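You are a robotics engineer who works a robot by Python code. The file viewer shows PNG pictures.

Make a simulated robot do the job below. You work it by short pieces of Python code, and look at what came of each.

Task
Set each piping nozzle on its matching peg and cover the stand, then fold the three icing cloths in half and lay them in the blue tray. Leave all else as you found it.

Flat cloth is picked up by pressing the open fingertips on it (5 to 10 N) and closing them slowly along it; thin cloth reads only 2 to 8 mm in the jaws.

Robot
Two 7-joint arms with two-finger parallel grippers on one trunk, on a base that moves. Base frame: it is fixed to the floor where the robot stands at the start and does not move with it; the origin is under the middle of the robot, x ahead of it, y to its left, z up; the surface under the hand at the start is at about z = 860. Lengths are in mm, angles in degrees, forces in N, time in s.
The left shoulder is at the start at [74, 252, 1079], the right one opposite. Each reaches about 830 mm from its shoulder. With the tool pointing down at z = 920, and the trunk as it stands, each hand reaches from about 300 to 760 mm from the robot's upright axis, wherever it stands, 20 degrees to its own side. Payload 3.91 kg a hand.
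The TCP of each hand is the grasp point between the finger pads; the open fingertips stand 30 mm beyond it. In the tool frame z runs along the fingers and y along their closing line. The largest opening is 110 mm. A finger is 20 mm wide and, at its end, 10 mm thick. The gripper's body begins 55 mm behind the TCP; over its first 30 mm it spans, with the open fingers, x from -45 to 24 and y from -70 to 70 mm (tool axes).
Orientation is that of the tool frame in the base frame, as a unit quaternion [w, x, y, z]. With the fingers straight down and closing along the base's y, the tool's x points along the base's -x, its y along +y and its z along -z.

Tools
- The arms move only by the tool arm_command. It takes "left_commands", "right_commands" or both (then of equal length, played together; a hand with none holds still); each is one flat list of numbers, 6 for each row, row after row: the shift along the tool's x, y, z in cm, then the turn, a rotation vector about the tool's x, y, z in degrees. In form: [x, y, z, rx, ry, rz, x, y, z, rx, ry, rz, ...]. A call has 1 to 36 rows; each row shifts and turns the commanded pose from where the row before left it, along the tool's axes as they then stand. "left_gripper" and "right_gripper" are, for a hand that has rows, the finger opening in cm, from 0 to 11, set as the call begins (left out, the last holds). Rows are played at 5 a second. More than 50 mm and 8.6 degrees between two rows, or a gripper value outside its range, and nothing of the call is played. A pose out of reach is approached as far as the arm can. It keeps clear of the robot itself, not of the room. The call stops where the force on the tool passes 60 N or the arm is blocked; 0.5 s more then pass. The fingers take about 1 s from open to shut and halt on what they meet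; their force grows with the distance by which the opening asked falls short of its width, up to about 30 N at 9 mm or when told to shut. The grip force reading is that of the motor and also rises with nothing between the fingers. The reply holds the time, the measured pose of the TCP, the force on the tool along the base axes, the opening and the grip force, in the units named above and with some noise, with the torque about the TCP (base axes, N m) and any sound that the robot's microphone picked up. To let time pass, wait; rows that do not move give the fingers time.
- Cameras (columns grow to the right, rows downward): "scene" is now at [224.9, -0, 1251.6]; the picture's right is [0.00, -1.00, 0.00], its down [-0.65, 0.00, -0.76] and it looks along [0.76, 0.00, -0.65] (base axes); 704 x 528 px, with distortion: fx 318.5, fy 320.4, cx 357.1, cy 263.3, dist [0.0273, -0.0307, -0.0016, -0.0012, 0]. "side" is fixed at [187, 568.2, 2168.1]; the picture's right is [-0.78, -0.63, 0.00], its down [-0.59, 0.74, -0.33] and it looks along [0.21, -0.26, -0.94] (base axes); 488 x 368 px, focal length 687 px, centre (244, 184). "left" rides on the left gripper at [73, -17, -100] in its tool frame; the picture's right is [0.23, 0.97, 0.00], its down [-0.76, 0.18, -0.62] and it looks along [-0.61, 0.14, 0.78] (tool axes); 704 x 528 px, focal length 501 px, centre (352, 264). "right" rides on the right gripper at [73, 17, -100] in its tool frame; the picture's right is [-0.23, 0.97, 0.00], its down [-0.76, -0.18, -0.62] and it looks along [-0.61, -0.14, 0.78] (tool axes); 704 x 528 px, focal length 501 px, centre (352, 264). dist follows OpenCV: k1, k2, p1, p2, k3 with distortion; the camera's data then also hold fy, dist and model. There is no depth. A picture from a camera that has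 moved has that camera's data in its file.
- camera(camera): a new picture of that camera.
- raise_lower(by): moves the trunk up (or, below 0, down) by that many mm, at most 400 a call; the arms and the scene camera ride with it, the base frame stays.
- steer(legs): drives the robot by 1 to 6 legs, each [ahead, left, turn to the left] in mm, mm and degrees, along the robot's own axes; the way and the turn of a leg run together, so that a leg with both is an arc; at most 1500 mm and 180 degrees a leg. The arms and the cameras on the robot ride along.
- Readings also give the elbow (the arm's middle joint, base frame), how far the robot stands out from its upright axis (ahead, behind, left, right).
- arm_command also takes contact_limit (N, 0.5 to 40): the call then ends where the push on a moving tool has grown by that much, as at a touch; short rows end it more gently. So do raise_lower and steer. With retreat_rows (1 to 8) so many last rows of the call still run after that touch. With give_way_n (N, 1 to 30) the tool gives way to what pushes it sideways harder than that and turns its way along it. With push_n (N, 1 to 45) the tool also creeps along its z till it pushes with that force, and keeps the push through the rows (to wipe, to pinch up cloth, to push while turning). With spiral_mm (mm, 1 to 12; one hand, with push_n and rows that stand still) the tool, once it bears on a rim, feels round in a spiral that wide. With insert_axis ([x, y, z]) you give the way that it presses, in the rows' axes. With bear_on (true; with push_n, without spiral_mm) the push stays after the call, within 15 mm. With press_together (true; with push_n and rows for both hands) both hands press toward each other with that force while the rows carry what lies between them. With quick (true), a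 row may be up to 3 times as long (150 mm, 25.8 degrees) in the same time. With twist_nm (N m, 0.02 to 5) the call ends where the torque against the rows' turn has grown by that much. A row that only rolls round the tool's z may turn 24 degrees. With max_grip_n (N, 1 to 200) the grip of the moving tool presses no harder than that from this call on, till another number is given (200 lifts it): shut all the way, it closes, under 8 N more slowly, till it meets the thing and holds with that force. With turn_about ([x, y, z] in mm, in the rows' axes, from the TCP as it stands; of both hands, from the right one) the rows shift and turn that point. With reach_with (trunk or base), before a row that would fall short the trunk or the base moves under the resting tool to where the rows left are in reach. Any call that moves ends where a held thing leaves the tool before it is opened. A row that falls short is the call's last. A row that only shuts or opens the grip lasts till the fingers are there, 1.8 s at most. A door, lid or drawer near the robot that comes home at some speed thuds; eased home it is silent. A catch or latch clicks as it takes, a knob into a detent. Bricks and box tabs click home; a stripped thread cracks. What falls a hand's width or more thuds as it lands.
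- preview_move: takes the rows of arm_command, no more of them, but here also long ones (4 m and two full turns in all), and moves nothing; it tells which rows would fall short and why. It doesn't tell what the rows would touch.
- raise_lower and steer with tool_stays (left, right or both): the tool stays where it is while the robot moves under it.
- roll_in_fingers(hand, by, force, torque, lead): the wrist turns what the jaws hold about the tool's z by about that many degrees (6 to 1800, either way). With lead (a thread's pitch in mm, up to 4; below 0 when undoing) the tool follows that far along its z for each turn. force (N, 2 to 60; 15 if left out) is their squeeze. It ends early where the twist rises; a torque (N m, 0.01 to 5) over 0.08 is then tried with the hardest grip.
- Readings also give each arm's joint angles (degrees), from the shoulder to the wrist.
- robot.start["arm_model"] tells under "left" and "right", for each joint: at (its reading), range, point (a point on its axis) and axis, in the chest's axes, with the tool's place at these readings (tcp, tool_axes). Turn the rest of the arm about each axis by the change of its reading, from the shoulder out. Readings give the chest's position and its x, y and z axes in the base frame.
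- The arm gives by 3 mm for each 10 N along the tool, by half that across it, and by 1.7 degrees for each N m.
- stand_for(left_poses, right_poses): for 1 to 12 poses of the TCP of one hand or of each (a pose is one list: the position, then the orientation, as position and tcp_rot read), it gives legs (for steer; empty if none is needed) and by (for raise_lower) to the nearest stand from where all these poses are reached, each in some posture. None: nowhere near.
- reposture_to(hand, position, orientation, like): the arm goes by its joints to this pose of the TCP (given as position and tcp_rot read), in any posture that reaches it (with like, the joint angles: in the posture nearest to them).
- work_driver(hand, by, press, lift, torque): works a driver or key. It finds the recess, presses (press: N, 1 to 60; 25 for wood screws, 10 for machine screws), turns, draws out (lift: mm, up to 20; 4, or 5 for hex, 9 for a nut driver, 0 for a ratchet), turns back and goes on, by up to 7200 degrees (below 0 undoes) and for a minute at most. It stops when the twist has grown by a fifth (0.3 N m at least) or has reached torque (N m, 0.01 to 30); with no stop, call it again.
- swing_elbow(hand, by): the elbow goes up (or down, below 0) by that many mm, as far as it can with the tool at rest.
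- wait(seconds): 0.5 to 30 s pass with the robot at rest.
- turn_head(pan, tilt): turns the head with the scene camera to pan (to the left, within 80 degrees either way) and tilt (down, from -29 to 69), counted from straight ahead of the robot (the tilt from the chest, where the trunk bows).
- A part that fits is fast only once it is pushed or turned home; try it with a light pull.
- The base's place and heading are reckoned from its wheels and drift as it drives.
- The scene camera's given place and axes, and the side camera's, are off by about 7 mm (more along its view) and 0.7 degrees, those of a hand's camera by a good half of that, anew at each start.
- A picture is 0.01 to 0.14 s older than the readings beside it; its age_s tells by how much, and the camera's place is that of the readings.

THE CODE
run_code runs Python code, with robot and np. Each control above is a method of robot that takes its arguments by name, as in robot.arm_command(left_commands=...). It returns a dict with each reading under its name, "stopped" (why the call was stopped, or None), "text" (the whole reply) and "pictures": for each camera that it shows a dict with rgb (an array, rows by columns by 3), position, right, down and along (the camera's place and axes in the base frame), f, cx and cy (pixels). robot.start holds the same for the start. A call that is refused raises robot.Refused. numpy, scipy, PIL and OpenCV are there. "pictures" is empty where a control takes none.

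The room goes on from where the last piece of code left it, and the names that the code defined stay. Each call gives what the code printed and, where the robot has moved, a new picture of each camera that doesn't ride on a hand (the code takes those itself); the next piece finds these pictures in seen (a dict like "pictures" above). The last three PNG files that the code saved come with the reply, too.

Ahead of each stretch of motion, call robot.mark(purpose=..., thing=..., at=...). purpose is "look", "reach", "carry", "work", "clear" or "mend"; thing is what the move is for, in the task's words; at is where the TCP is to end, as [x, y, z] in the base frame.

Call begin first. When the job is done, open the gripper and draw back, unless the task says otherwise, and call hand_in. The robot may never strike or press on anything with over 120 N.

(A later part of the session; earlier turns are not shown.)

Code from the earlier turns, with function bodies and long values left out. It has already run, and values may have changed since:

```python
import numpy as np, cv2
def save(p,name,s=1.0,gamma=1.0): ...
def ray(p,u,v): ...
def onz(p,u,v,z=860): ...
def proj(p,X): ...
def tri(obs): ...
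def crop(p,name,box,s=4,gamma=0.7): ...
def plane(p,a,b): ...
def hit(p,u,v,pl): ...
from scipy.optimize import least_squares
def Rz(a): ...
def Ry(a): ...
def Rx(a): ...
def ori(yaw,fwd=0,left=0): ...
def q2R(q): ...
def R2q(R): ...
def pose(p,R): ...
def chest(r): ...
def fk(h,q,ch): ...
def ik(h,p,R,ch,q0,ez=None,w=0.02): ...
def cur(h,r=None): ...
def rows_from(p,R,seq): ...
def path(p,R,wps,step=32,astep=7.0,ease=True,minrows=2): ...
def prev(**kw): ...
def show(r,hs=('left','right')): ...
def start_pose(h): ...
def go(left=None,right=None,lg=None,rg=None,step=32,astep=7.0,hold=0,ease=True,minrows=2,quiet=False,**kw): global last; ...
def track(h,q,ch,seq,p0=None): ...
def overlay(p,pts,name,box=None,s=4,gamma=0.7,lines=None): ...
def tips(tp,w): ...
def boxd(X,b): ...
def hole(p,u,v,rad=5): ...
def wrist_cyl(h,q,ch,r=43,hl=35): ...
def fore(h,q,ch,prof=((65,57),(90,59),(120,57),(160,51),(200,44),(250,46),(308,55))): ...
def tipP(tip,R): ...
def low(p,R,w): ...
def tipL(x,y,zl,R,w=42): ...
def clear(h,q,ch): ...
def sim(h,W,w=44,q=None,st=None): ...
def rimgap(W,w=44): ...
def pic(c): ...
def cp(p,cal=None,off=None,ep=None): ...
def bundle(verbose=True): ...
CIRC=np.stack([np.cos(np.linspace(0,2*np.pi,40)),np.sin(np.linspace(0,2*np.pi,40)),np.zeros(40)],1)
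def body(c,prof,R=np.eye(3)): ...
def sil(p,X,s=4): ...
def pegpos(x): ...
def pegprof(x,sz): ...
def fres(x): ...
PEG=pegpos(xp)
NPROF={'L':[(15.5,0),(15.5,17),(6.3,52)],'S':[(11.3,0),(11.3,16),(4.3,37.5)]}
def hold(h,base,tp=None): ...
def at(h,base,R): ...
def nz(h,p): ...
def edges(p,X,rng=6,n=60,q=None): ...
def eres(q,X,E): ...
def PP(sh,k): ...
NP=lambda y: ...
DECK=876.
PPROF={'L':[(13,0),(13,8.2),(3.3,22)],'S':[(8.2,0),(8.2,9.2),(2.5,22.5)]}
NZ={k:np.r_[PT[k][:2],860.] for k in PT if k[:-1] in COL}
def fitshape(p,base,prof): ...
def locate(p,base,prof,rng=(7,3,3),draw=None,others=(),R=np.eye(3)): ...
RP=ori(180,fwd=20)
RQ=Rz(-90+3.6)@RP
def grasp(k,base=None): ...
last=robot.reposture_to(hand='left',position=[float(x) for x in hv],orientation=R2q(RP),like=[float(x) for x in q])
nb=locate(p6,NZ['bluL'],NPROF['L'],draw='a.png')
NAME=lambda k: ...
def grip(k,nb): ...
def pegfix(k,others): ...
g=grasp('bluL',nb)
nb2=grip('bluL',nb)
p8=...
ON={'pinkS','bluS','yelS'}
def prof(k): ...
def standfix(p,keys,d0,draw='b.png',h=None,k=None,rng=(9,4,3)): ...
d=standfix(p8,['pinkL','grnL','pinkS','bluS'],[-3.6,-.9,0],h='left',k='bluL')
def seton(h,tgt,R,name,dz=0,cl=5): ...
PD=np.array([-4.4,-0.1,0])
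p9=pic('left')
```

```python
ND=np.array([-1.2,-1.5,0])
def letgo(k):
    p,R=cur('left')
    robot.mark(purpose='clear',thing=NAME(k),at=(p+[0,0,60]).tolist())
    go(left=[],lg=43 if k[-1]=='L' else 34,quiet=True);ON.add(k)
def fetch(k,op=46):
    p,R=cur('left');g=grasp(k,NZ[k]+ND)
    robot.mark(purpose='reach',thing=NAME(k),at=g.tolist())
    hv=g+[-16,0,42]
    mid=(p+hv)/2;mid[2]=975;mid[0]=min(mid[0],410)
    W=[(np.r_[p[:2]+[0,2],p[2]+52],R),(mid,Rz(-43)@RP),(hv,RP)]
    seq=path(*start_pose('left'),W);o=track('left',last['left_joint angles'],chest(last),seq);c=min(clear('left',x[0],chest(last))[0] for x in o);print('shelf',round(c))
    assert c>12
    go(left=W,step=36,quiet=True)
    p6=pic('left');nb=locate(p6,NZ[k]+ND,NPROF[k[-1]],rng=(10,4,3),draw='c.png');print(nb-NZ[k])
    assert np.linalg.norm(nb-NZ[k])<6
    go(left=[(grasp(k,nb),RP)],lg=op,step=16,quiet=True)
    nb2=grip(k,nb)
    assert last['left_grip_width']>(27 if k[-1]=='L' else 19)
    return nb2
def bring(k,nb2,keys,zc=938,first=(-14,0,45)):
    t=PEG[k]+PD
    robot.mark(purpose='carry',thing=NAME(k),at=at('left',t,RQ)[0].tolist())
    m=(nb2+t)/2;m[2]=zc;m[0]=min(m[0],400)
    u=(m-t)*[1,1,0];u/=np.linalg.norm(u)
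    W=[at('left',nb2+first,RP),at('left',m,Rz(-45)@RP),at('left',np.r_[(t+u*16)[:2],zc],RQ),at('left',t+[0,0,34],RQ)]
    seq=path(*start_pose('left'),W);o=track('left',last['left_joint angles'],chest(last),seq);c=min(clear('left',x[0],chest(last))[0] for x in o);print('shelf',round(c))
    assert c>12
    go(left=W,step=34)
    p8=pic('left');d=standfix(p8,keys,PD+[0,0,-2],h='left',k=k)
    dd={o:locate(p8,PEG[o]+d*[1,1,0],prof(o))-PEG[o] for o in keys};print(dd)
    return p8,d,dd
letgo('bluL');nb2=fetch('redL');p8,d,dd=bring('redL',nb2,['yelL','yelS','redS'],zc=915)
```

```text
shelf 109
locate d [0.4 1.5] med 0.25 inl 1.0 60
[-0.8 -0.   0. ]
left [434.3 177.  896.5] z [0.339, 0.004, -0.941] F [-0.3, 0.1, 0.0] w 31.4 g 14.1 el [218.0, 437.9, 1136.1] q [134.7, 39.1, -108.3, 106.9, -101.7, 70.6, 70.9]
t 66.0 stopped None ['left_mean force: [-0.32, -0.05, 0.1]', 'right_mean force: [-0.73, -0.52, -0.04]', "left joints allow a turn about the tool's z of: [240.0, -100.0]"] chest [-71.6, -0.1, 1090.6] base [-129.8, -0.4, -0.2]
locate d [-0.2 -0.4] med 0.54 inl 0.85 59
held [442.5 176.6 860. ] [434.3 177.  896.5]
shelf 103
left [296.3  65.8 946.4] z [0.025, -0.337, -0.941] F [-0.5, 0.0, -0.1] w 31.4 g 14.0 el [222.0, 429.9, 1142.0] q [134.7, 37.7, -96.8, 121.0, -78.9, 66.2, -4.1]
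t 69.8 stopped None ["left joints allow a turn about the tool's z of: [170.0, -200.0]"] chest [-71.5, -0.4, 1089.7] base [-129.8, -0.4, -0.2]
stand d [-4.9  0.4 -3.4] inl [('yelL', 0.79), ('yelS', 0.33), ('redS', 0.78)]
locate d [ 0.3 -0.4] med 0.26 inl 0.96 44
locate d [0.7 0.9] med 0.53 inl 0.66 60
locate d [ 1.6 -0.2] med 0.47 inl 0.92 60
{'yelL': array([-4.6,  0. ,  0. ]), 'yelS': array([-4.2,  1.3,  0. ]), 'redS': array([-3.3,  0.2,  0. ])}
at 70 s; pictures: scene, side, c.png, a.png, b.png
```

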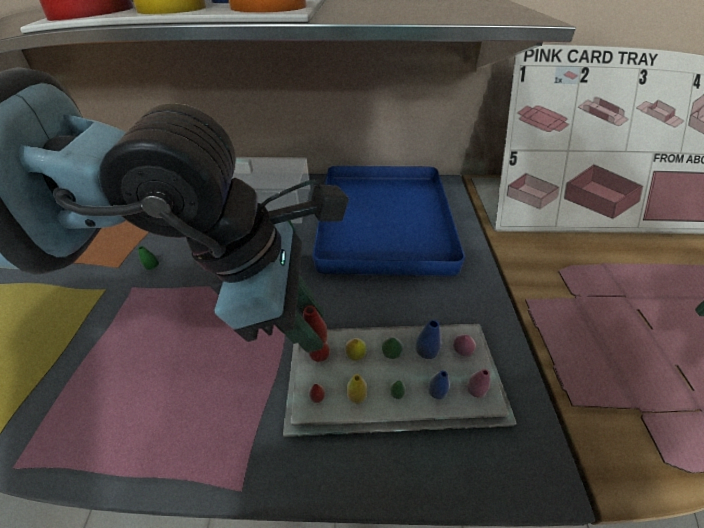

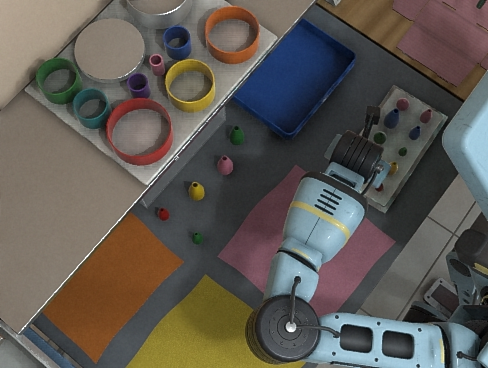

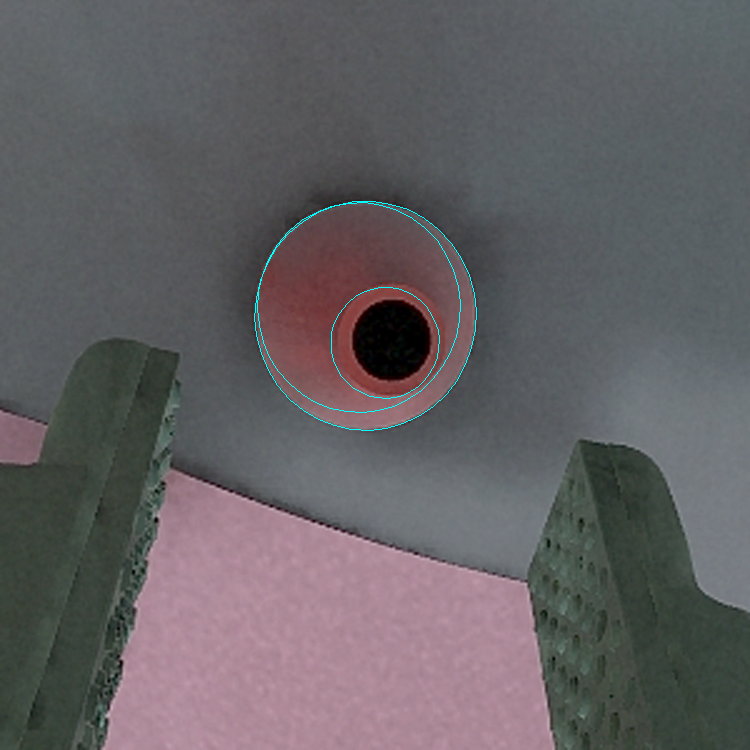

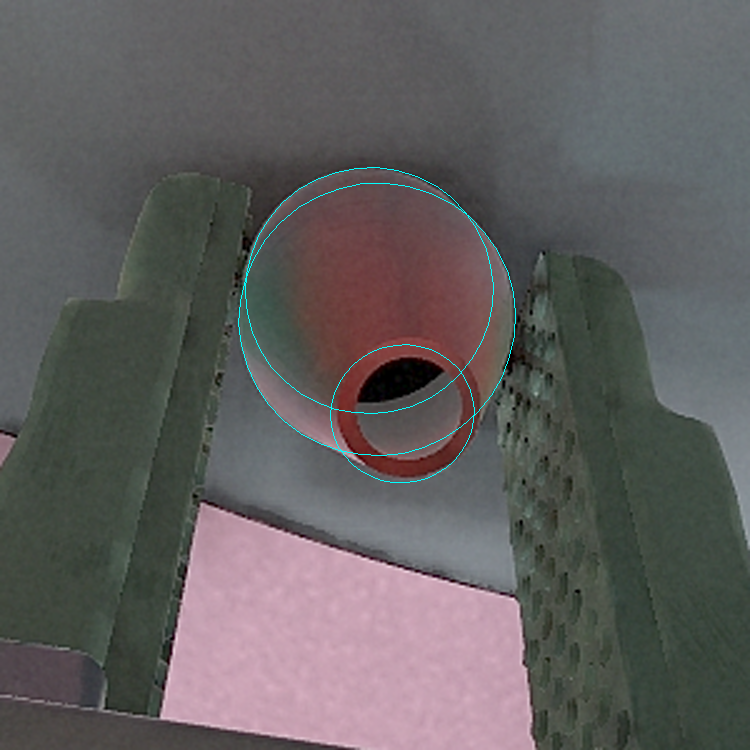

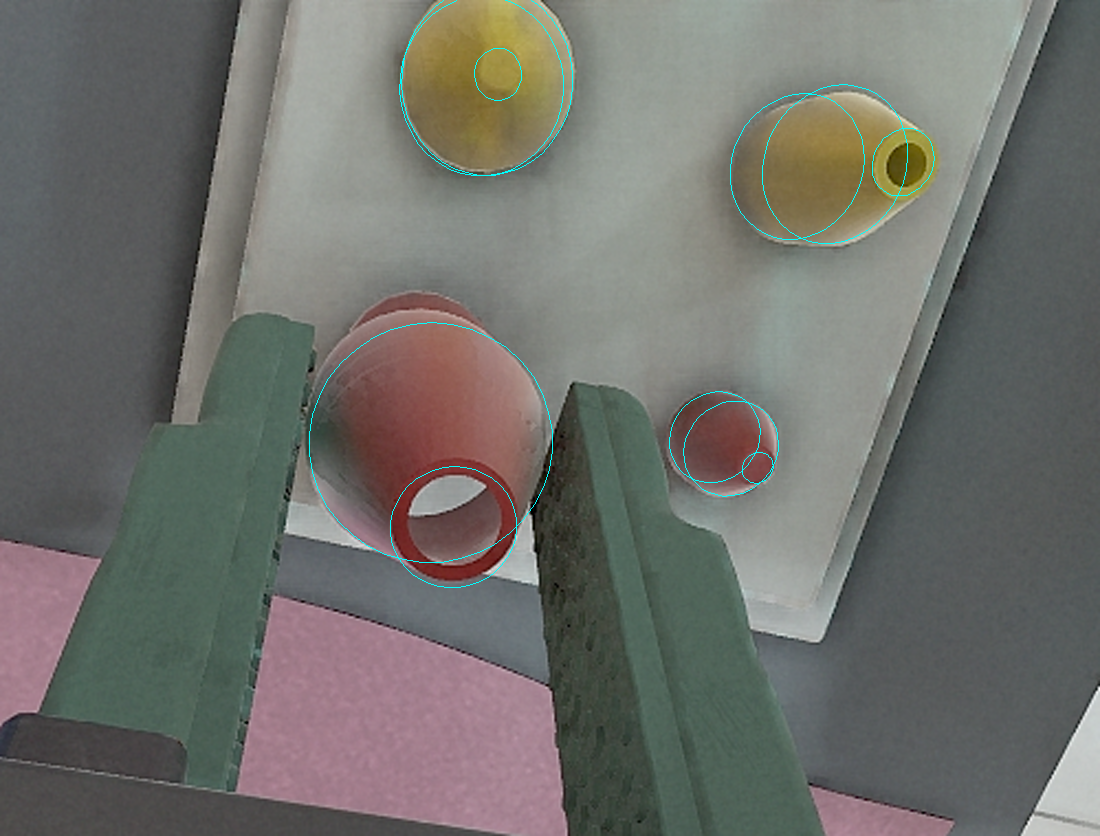

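```python
ok=seton('left',PEG['redL']+[-4.1,-.3,0],RQ,'redL',dz=-.7)
assert ok
letgo('redL');nb2=fetch('pinkL');p8,d,dd=bring('pinkL',nb2,['pinkS','bluL'],zc=940)
```

```text
left [296.   63.9 913.2] z [0.022, -0.342, -0.939] F [-1.8, -2.9, 1.7] w 31.4 g 13.5 el [225.8, 428.9, 1123.0] q [131.1, 37.5, -98.9, 121.4, -83.6, 63.5, -3.4]
t 71.7 stopped None ["left joints allow a turn about the tool's z of: [170.0, -200.0]"] chest [-71.7, -0.6, 1089.7] base [-129.8, -0.4, -0.2]
redL base at [296.   55.5 876.7]
shelf 36
locate d [-0.2 -1. ] med 0.25 inl 1.0 60
[-1.4 -2.5  0. ]
left [507.5 204.9 895.4] z [0.343, 0.001, -0.939] F [-0.5, 0.0, 0.0] w 31.4 g 14.0 el [229.9, 422.1, 1127.9] q [132.7, 35.8, -108.1, 89.2, -97.3, 67.2, 56.2]
t 78.3 stopped None ['left_mean force: [-0.47, 0.06, 0.01]', 'right_mean force: [-0.51, -0.34, 0.1]', "left joints allow a turn about the tool's z of: [220.0, -110.0]"] chest [-71.5, -0.3, 1090.1] base [-129.8, -0.4, -0.2]
locate d [ 0.3 -0.2] med 0.69 inl 0.82 58
held [516.  204.7 860. ] [507.5 204.9 895.4]
shelf 32
left [ 307.5 -118.1  943.2] z [0.025, -0.339, -0.94] F [-0.5, 0.2, 0.0] w 31.4 g 13.4 el [274.8, 253.0, 1141.1] q [132.3, 5.7, -94.5, 96.6, -81.1, 65.6, 4.4]
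t 82.2 stopped None ["left joints allow a turn about the tool's z of: [170.0, -200.0]"] chest [-71.4, -0.3, 1089.5] base [-129.8, -0.4, -0.2]
stand d [-3.6  0.1 -2.1] inl [('pinkS', 0.57), ('bluL', 0.81)]
locate d [ 0.6 -0. ] med 1.14 inl 0.5 50
locate d [ 0.4 -1.3] med 0.48 inl 0.88 58
{'pinkS': array([-3.,  0.,  0.]), 'bluL': array([-3.2, -1.2,  0. ])}
at 82 s; pictures: scene, side, c.png, a.png, b.png
```

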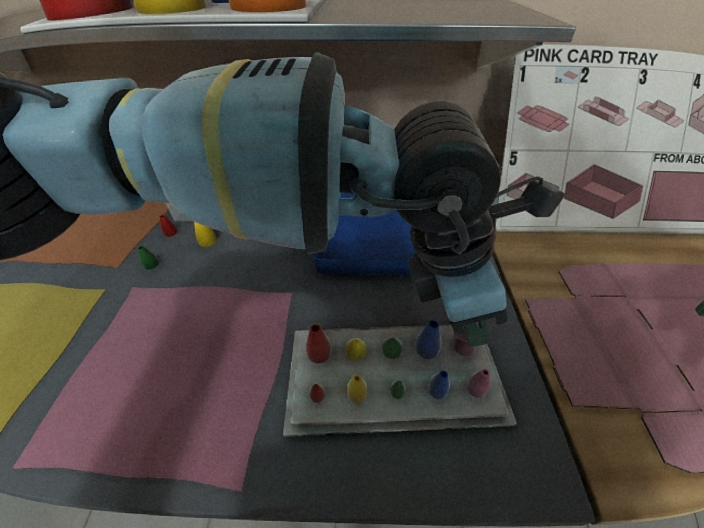

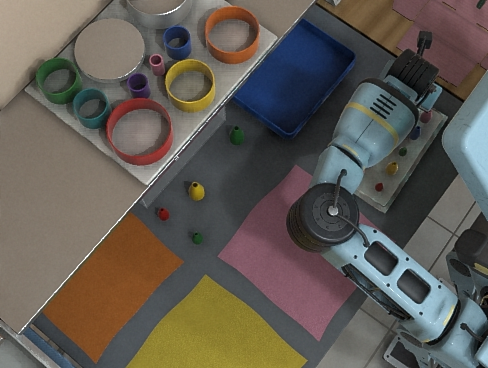

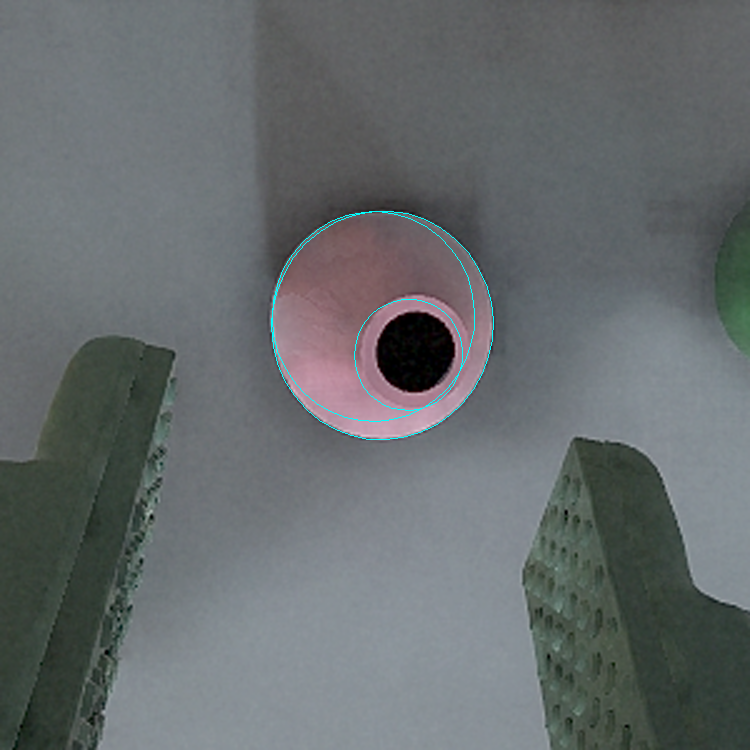

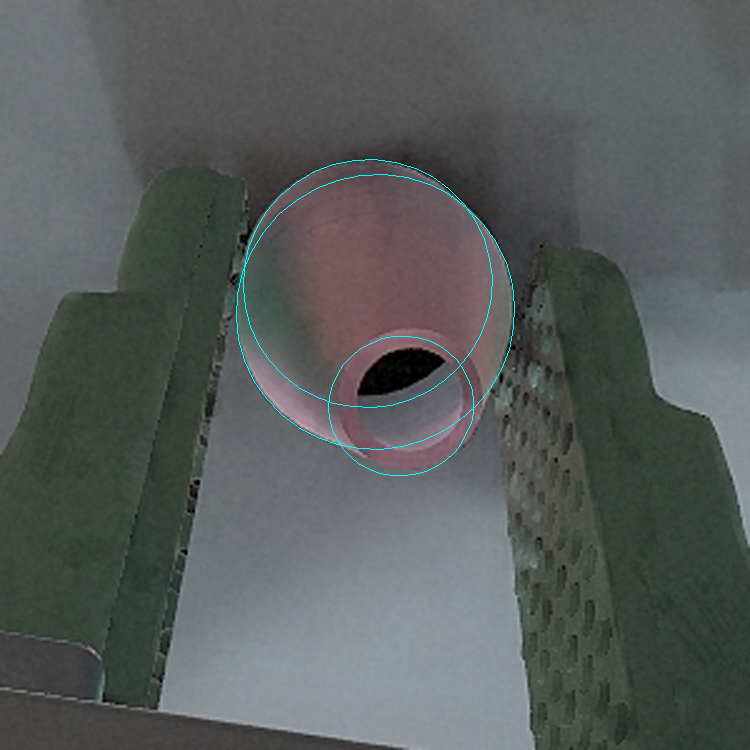

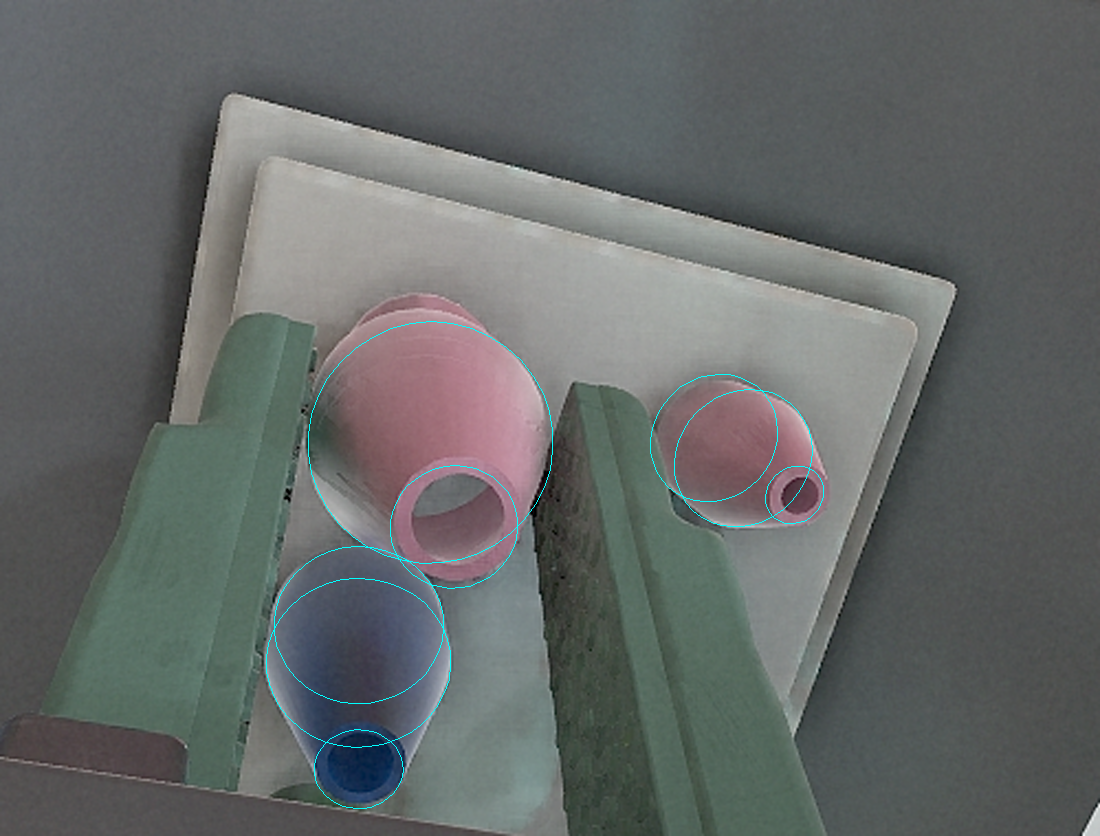

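```python
PD=np.array([-4.4,-0.9,0])
ok=seton('left',PEG['pinkL']+[-4.2,-.9,0],RQ,'pinkL',dz=-.5)
assert ok
letgo('pinkL');nb2=fetch('grnL');p8,d,dd=bring('grnL',nb2,['bluL','yelL','bluS','grnS'],zc=940,first=(-30,0,45))
```

```text
left [ 306.7 -119.1  911.9] z [0.02, -0.346, -0.938] F [-2.0, -2.1, 0.7] w 31.4 g 13.4 el [278.0, 253.0, 1123.1] q [129.3, 5.6, -96.7, 97.1, -84.3, 62.9, 4.9]
t 84.4 stopped stopped in row 7 (left hand): the force on the tool changed by as much as was asked; the commanded pose now lies on the row's line, as far along as the tool got ["left joints allow a turn about the tool's z of: [170.0, -170.0]", "stopped in row 7 (left hand): the force on the tool changed by as much as was asked; the commanded pose now lies on the row's line, as far along as the tool got"] chest [-71.7, -0.6, 1089.5] base [-129.8, -0.4, -0.2]
pinkL base at [ 307.  -127.7  876.5]
shelf 19
locate d [ 0.4 -0.7] med 0.23 inl 1.0 60
[-0.8 -2.2  0. ]
left [529.  138.4 895.5] z [0.341, 0.001, -0.94] F [-0.3, 0.1, -0.2] w 31.1 g 14.2 el [258.9, 360.9, 1128.8] q [131.9, 24.4, -108.1, 79.7, -94.9, 67.3, 57.6]
t 91.0 stopped None ['left_mean force: [-0.43, 0.13, 0.06]', 'right_mean force: [-0.45, -0.22, 0.1]', "left joints allow a turn about the tool's z of: [230.0, -110.0]"] chest [-71.4, -0.3, 1089.6] base [-129.8, -0.4, -0.2]
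locate d [ 0.  -0.2] med 0.72 inl 0.81 57
held [537.7 138.2 860. ] [529.  138.4 895.5]
shelf 27
left [301.3 -28.7 945.3] z [0.017, -0.338, -0.941] F [-0.5, 0.1, -0.2] w 31.0 g 13.8 el [261.8, 341.1, 1144.1] q [133.4, 21.0, -95.2, 110.5, -80.3, 65.5, 2.4]
t 94.9 stopped None ["left joints allow a turn about the tool's z of: [170.0, -200.0]"] chest [-71.2, -0.1, 1088.7] base [-129.8, -0.4, -0.2]
stand d [-4.6  0.8 -2.4] inl [('bluL', 0.91), ('yelL', 0.51), ('bluS', 0.78), ('grnS', 0.88)]
locate d [0.2 0.4] med 0.22 inl 1.0 45
locate d [ 1.3 -1.6] med 0.24 inl 0.97 60
locate d [ 0.7 -0.1] med 0.72 inl 0.63 57
locate d [ 1.  -0.3] med 0.37 inl 0.85 59
{'bluL': array([-4.4,  1.2,  0. ]), 'yelL': array([-3.3, -0.9,  0. ]), 'bluS': array([-3.9,  0.7,  0. ]), 'grnS': array([-3.6,  0.5,  0. ])}
at 95 s; pictures: scene, side, c.png, a.png, b.png
```

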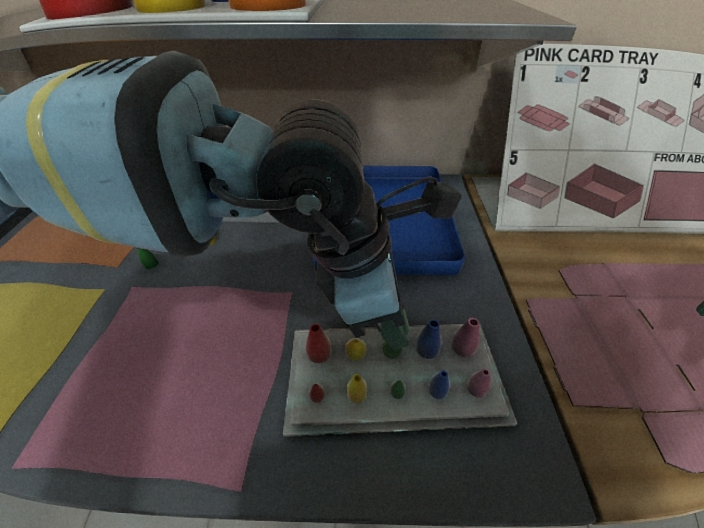

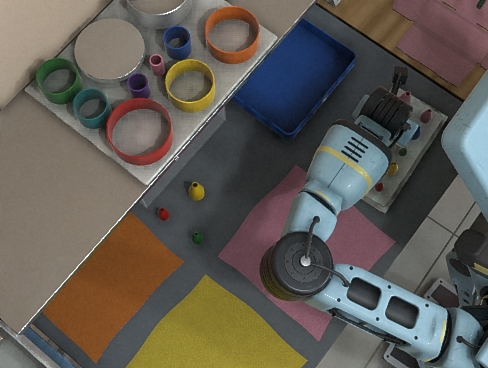

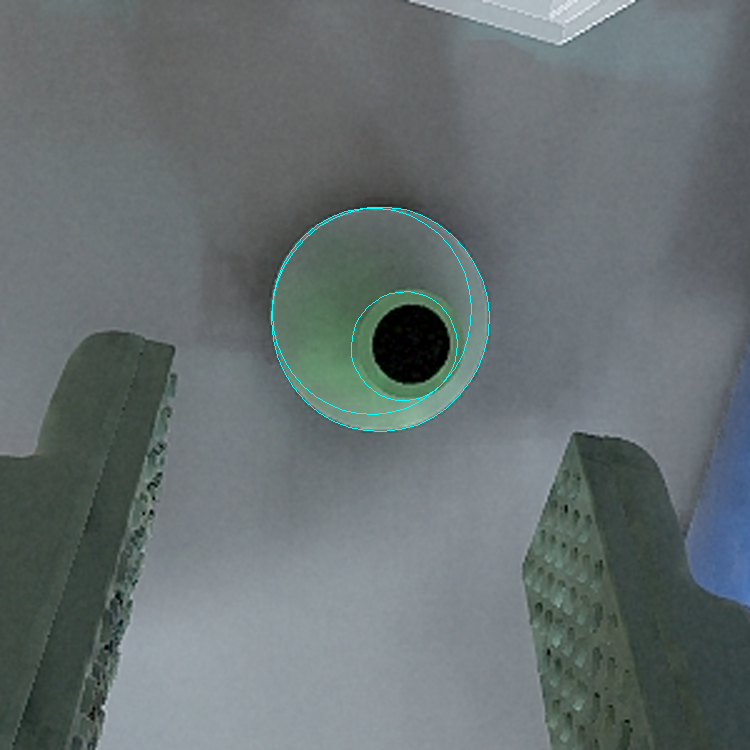

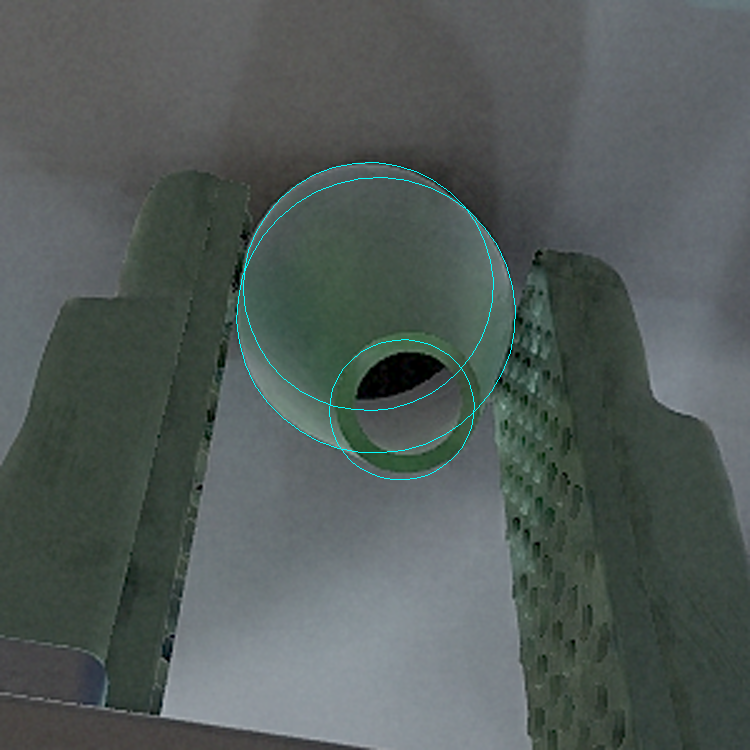

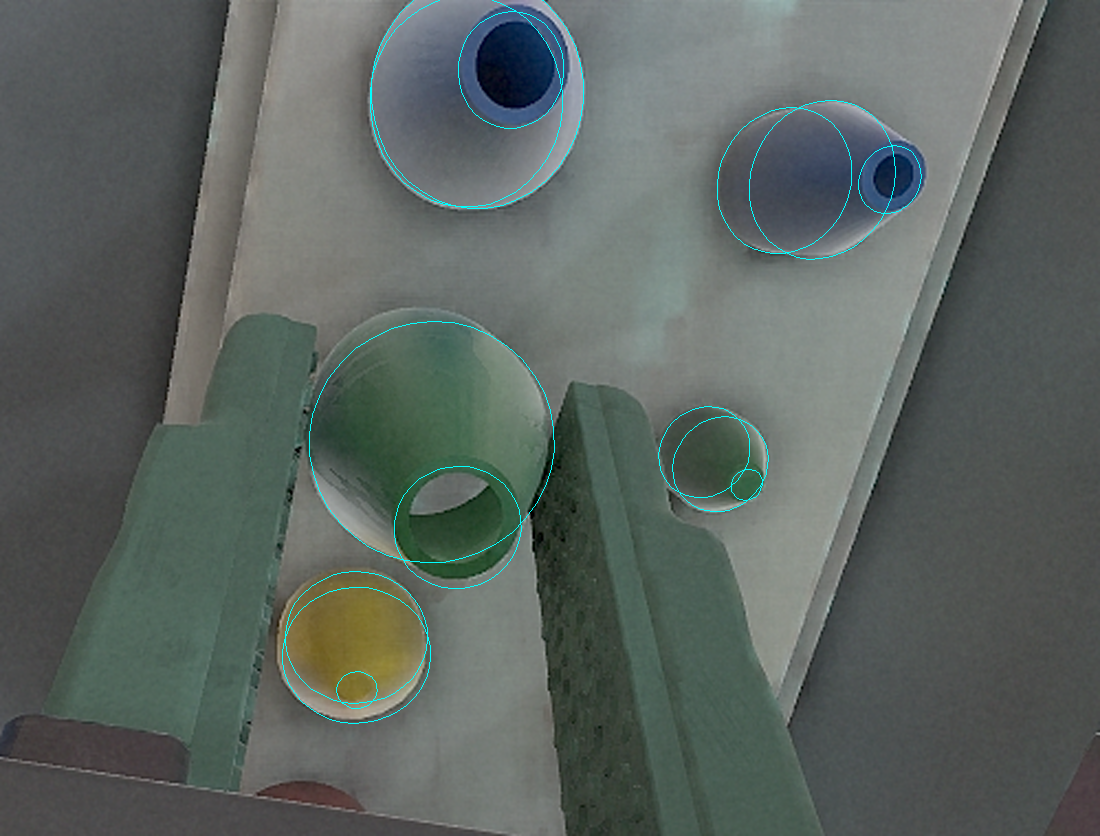

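```python
PD=np.array([-4.7,-1.0,0])
ok=seton('left',PEG['grnL']+PD,RQ,'grnL',dz=-.3)
assert ok
letgo('grnL');nb2=fetch('yelL');p8,d,dd=bring('yelL',nb2,['grnL','redL','yelS','grnS'],zc=940,first=(-30,-5,45))
```

```text
left [300.3 -28.5 911.7] z [0.017, -0.341, -0.94] F [-0.4, -0.3, 2.4] w 31.0 g 13.9 el [265.0, 341.0, 1129.0] q [130.9, 20.8, -98.4, 111.3, -84.2, 62.3, 3.3]
t 96.7 stopped None ["left joints allow a turn about the tool's z of: [170.0, -170.0]"] chest [-71.8, -0.2, 1089.2] base [-129.8, -0.4, -0.2]
grnL base at [300.4 -37.2 876.2]
shelf 26
locate d [ 0.2 -2.4] med 0.23 inl 1.0 60
[-1.  -3.9  0. ]
left [517.6 281.6 896.8] z [0.347, 0.002, -0.938] F [-0.2, 0.7, 1.8] w 31.0 g 10.3 el [205.1, 458.9, 1125.1] q [133.7, 43.5, -109.5, 87.0, -95.1, 65.1, 46.0]
t 103.6 stopped None ['left_mean force: [-0.37, 0.14, 0.45]', 'right_mean force: [-0.45, -0.22, 0.33]', "left joints allow a turn about the tool's z of: [210.0, -120.0]"] chest [-71.5, -0.2, 1088.7] base [-129.8, -0.3, -0.2]
locate d [ 1. -0.] med 0.5 inl 0.83 58
held [527.3 281.6 860. ] [517.6 281.6 896.8]
shelf 33
left [298.1  18.4 945.4] z [0.023, -0.338, -0.941] F [-0.2, 0.2, 0.0] w 30.9 g 14.9 el [245.1, 386.1, 1147.1] q [134.7, 29.2, -96.8, 116.5, -79.6, 64.9, -0.1]
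t 107.6 stopped None ["left joints allow a turn about the tool's z of: [170.0, -200.0]"] chest [-71.8, -0.4, 1089.6] base [-129.8, -0.4, -0.2]
stand d [-3.9  1.2 -2.3] inl [('grnL', 0.31), ('redL', 0.49), ('yelS', 0.94), ('grnS', 0.92)]
locate d [-0.5 -0.9] med 0.25 inl 1.0 42
locate d [ 1.7 -2.1] med 0.45 inl 0.66 59
locate d [ 1.2 -0.5] med 0.87 inl 0.58 51
locate d [0.8 0.3] med 0.49 inl 0.87 60
{'grnL': array([-4.3,  0.3,  0. ]), 'redL': array([-2.1, -0.8,  0. ]), 'yelS': array([-2.7,  0.8,  0. ]), 'grnS': array([-3.1,  1.6,  0. ])}
at 108 s; pictures: scene, side, c.png, a.png, b.png
```

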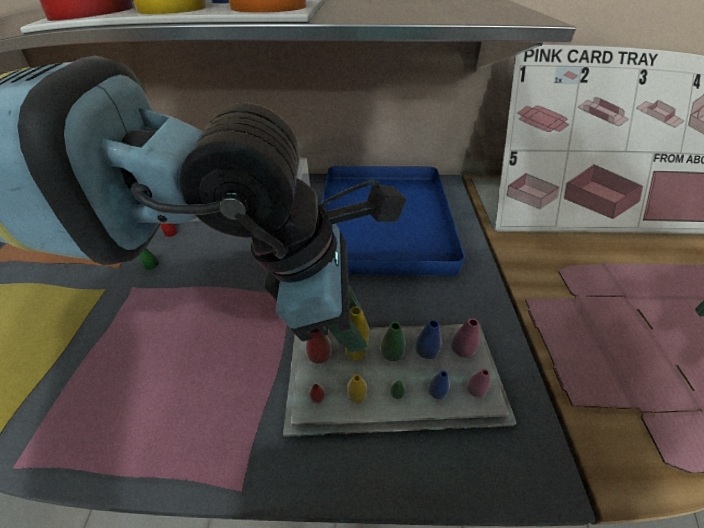

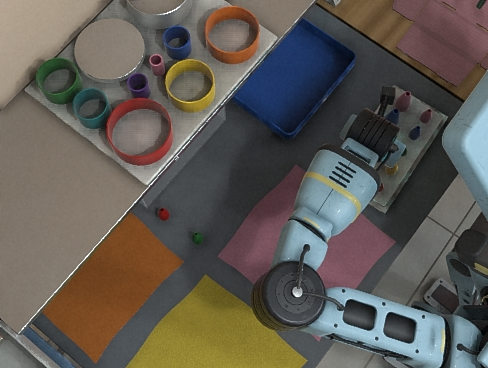

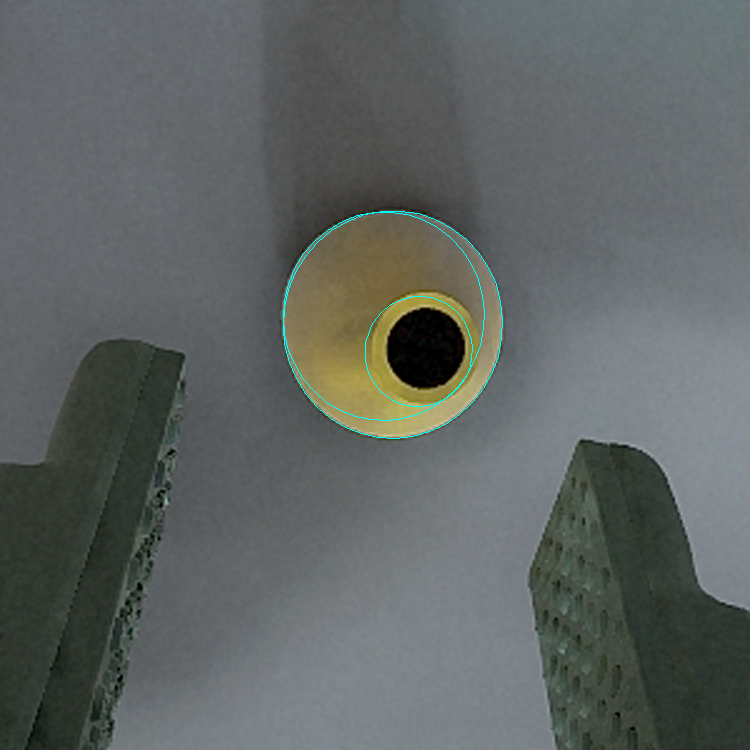

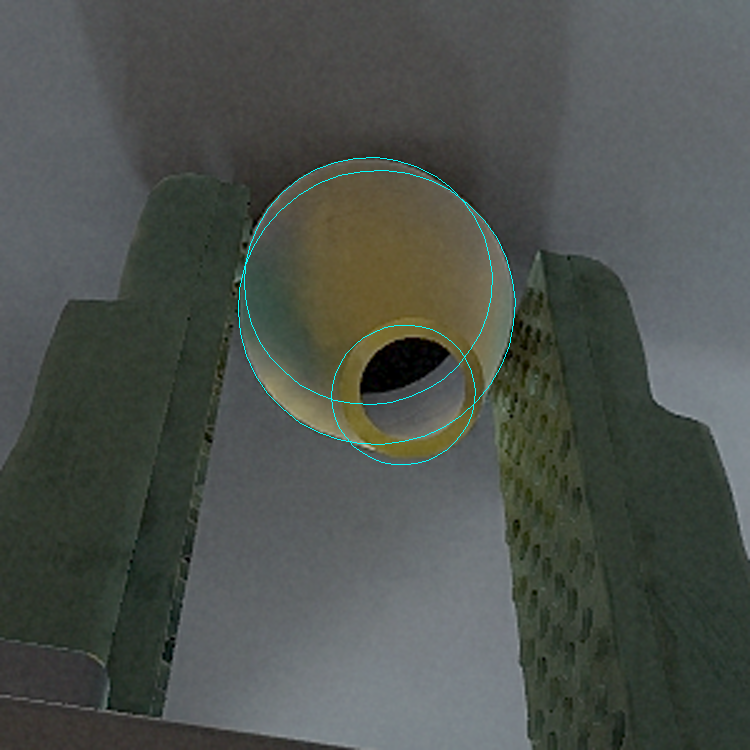

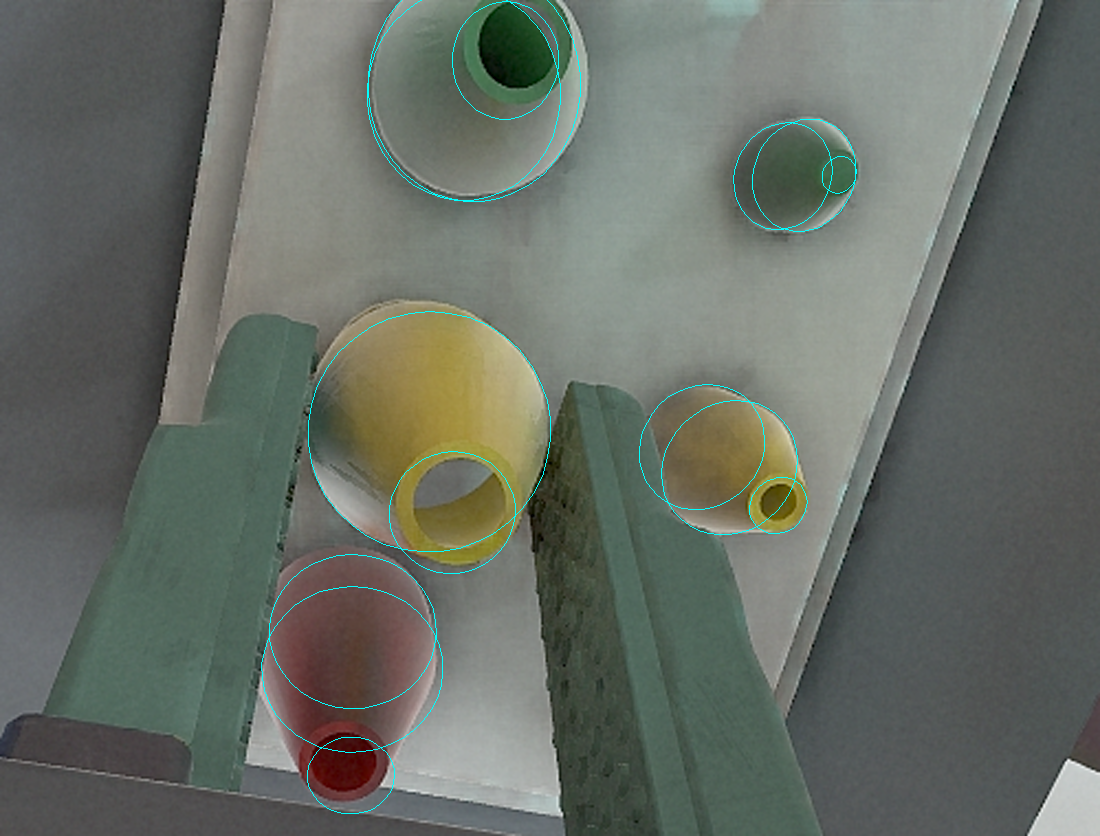

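```python
ok=seton('left',PEG['yelL']+[-4.3,-.9,0],RQ,'yelL',dz=-.3)
assert ok
ND=np.array([-1.,-3,0]);PD=np.array([-4.2,-.7,0])
letgo('yelL');nb2=fetch('grnS',op=38);p8,d,dd=bring('grnS',nb2,['bluS','yelS','grnL','bluL'],zc=940,first=(-20,-8,45))
```

```text
left [298.2  19.  913.1] z [0.024, -0.339, -0.94] F [-0.1, 0.9, 4.7] w 30.9 g 15.1 el [248.1, 386.9, 1129.1] q [131.4, 29.2, -99.0, 117.1, -84.2, 62.5, 0.7]
t 109.4 stopped None ["left joints allow a turn about the tool's z of: [170.0, -210.0]"] chest [-71.8, -0.3, 1089.7] base [-129.7, -0.4, -0.2]
yelL base at [298.8   9.6 876.2]
shelf 80
locate d [ 0.6 -0.7] med 0.73 inl 0.79 60
[-0.4 -3.7  0. ]
left [455.8 353.8 894.2] z [0.343, 0.0, -0.939] F [-0.1, -0.1, -0.2] w 22.3 g 12.7 el [137.0, 524.1, 1113.3] q [134.4, 59.9, -108.4, 100.6, -98.5, 67.0, 43.3]
t 116.5 stopped None ['left_mean force: [-0.2, 0.02, -0.13]', 'right_mean force: [-0.38, -0.09, 0.12]', "left joints allow a turn about the tool's z of: [210.0, -130.0]"] chest [-71.5, -0.3, 1088.8] base [-129.8, -0.4, -0.2]
locate d [ 0.3 -0.4] med 0.74 inl 0.64 56
held [465.1 353.4 860. ] [455.8 353.8 894.2]
shelf 81
left [248.7 -30.9 942.5] z [0.018, -0.338, -0.941] F [-0.5, 0.3, 0.0] w 22.3 g 12.6 el [260.0, 340.0, 1155.2] q [135.3, 20.7, -96.1, 120.1, -83.3, 63.1, 13.4]
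t 120.3 stopped None ["left joints allow a turn about the tool's z of: [180.0, -160.0]"] chest [-71.4, -0.3, 1090.1] base [-129.8, -0.4, -0.2]
stand d [-5.2 -0.2 -5.4] inl [('bluS', 1.0), ('yelS', 0.54), ('grnL', 0.67), ('bluL', 0.4)]
locate d [0.7 0.4] med 0.49 inl 0.68 42
locate d [1.7 0.1] med 0.28 inl 0.73 43
locate d [-0.5 -1.3] med 0.58 inl 0.81 55
locate d [-0.7  0.6] med 0.49 inl 0.96 25
{'bluS': array([-4.5,  0.2,  0. ]), 'yelS': array([-3.5, -0.1,  0. ]), 'grnL': array([-5.7, -1.6,  0. ]), 'bluL': array([-5.9,  0.4,  0. ])}
at 120 s; pictures: scene, side, c.png, a.png, b.png
```

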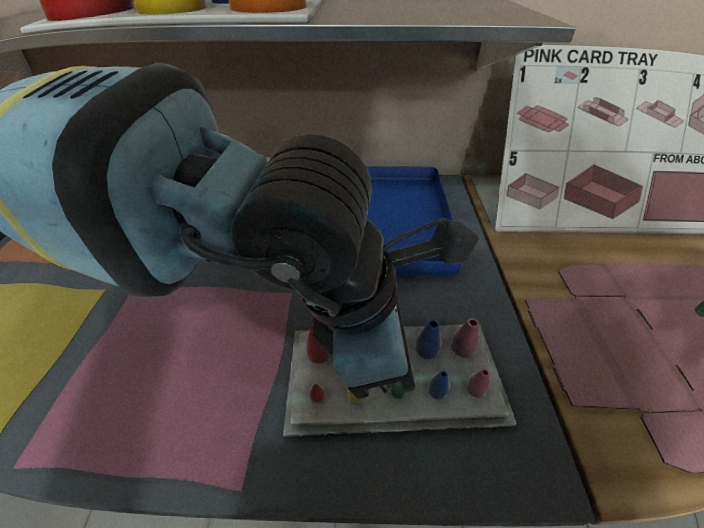

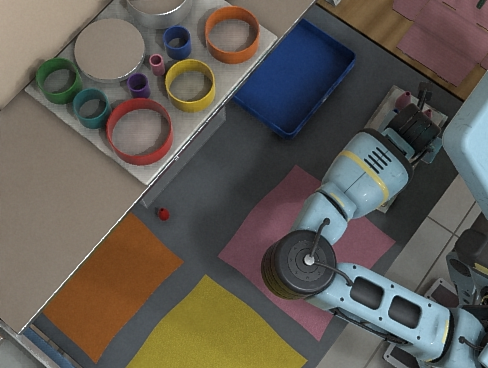

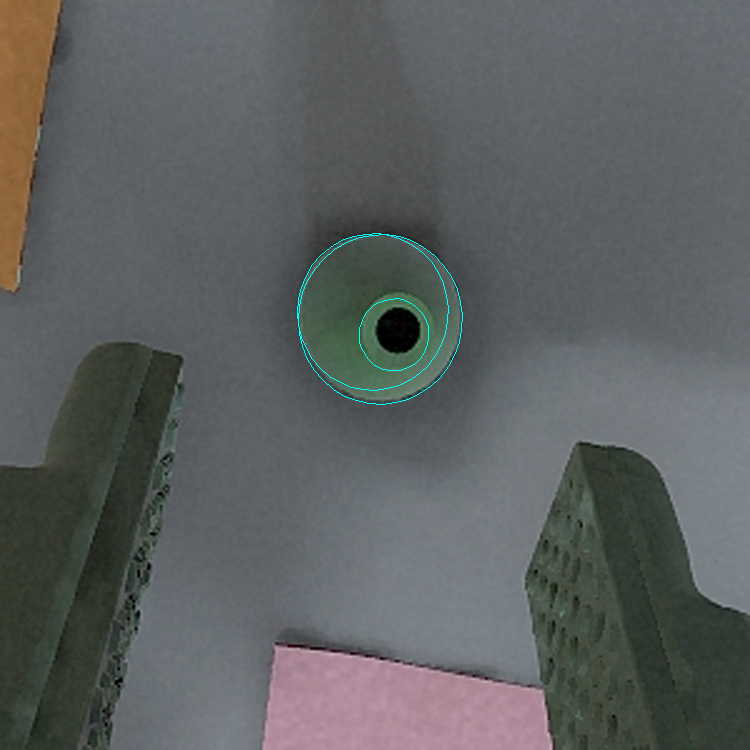

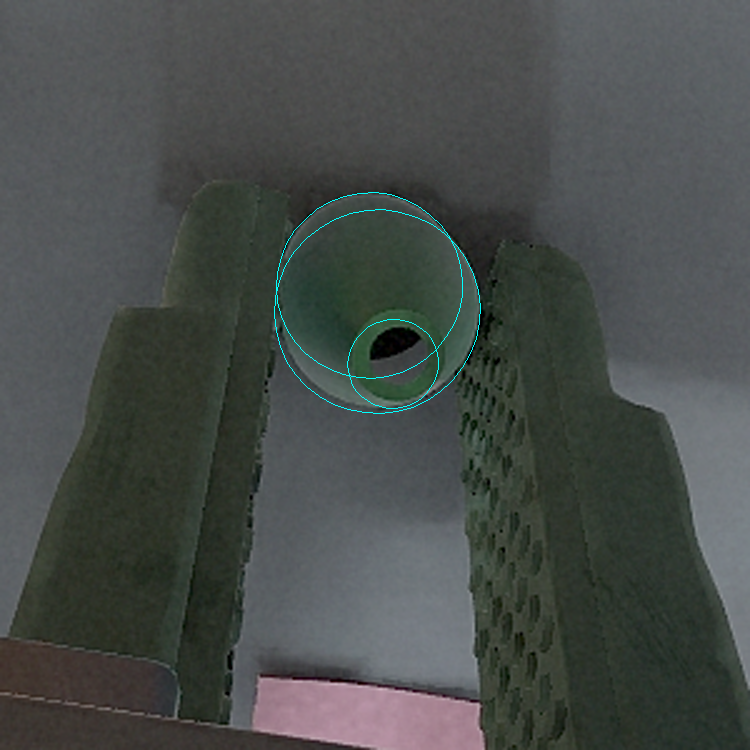

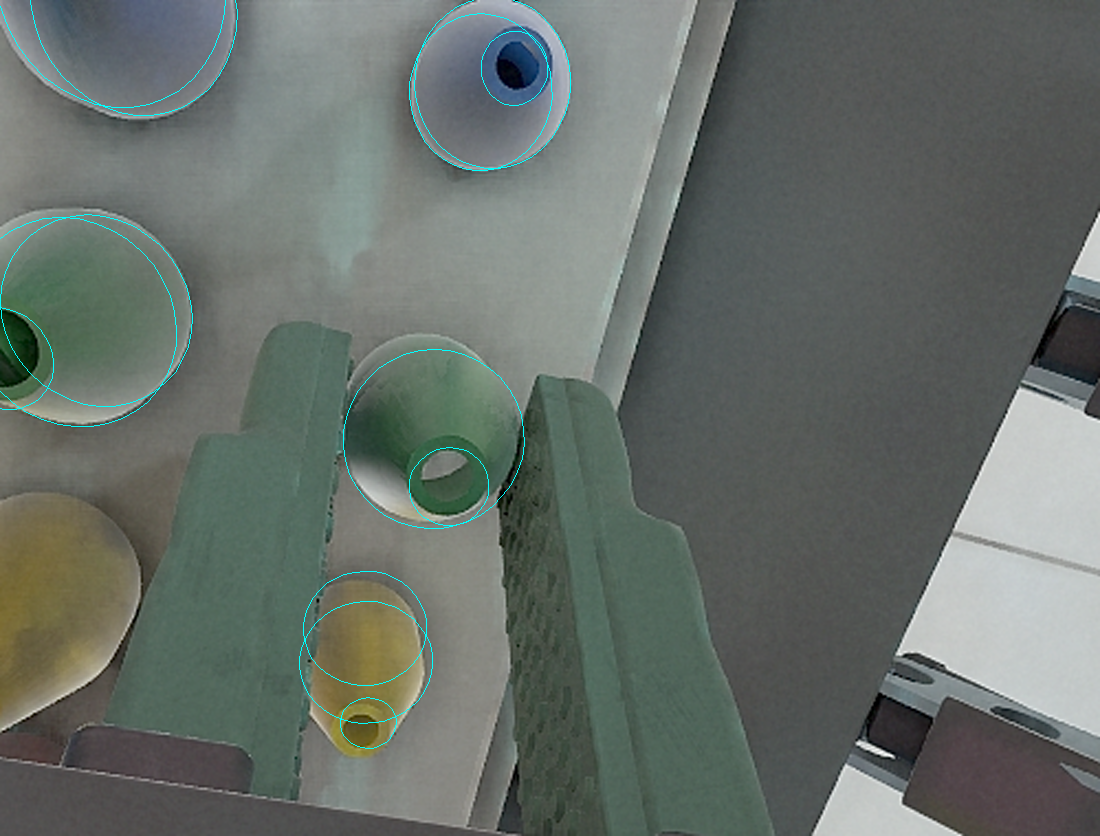

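```python
ok=seton('left',PEG['grnS']+[-4.7,-.7,0],RQ,'grnS',dz=0)
assert ok
def fetch(k,op=46,hov=(-22,0,30)):
    p,R=cur('left');g=grasp(k,NZ[k]+ND)
    robot.mark(purpose='reach',thing=NAME(k),at=g.tolist())
    hv=g+hov
    mid=(p+hv)/2;mid[2]=975;mid[0]=min(mid[0],410)
    W=[(np.r_[p[:2]+[0,2],p[2]+56],R),(mid,Rz(-43)@RP),(hv,RP)]
    seq=path(*start_pose('left'),W);o=track('left',last['left_joint angles'],chest(last),seq);c=min(clear('left',x[0],chest(last))[0] for x in o);print('shelf',round(c))
    assert c>12
    go(left=W,step=36,quiet=True)
    p6=pic('left');nb=locate(p6,NZ[k]+ND,NPROF[k[-1]],rng=(10,4,3),draw='c.png');print(nb-NZ[k])
    assert np.linalg.norm(nb-NZ[k])<7
    go(left=[(grasp(k,nb),RP)],lg=op,step=16,quiet=True)
    nb2=grip(k,nb)
    assert last['left_grip_width']>(27 if k[-1]=='L' else 19)
    return nb2,p6
ND=np.array([-.5,-4,0])
letgo('grnS');nb2,pcov=fetch('redS',op=38);p8,d,dd=bring('redS',nb2,['yelS','redL','yelL'],zc=938,first=(-35,-12,35))
```

```text
left [247.6 -30.  909.9] z [0.025, -0.339, -0.94] F [-0.6, 0.3, 0.2] w 22.3 g 12.6 el [263.9, 338.9, 1137.0] q [132.2, 20.5, -99.1, 121.1, -88.9, 61.0, 15.2]
t 122.6 stopped stopped in row 7 (left hand): the force on the tool changed by as much as was asked; the commanded pose now lies on the row's line, as far along as the tool got ["left joints allow a turn about the tool's z of: [180.0, -180.0]", "stopped in row 7 (left hand): the force on the tool changed by as much as was asked; the commanded pose now lies on the row's line, as far along as the tool got"] chest [-71.6, -0.2, 1090.2] base [-129.8, -0.4, -0.2]
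grnS base at [247.9 -39.2 875.7]
shelf 26
locate d [1.2 0.3] med 0.77 inl 0.61 60
[ 0.7 -3.7  0. ]
left [539.  356.7 896. ] z [0.345, -0.008, -0.939] F [-0.4, -0.3, 0.0] w 22.4 g 14.9 el [190.9, 476.9, 1111.0] q [130.5, 47.7, -106.1, 77.4, -91.9, 64.6, 31.3]
t 129.4 stopped None ['left_mean force: [-0.45, -0.06, -0.09]', 'right_mean force: [-0.26, -0.08, 0.04]', "left joints allow a turn about the tool's z of: [200.0, -140.0]"] chest [-71.4, -0.2, 1089.6] base [-129.8, -0.4, -0.2]
locate d [ 0.4 -0.6] med 0.26 inl 0.72 48
held [548.8 356.1 860. ] [539.  356.7 896. ]
shelf 28
left [241.1  62.6 946.7] z [0.025, -0.35, -0.936] F [-0.4, 0.0, -0.1] w 22.3 g 13.9 el [217.2, 436.0, 1147.2] q [136.0, 38.9, -96.2, 131.7, -81.7, 64.4, 6.3]
t 133.3 stopped None ["left joints allow a turn about the tool's z of: [180.0, -180.0]"] chest [-71.4, -0.2, 1089.7] base [-129.8, -0.4, -0.2]
stand d [-3.7 -0.3 -0.8] inl [('yelS', 0.42), ('redL', 0.92), ('yelL', 0.43)]
locate d [-0.8  1.7] med 0.52 inl 0.69 49
locate d [-0.2 -0.2] med 0.27 inl 0.89 60
locate d [-1.4  1. ] med 0.26 inl 1.0 24
{'yelS': array([-4.5,  1.4,  0. ]), 'redL': array([-3.9, -0.5,  0. ]), 'yelL': array([-5.1,  0.8,  0. ])}
at 133 s; pictures: scene, side, c.png, a.png, b.png
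```

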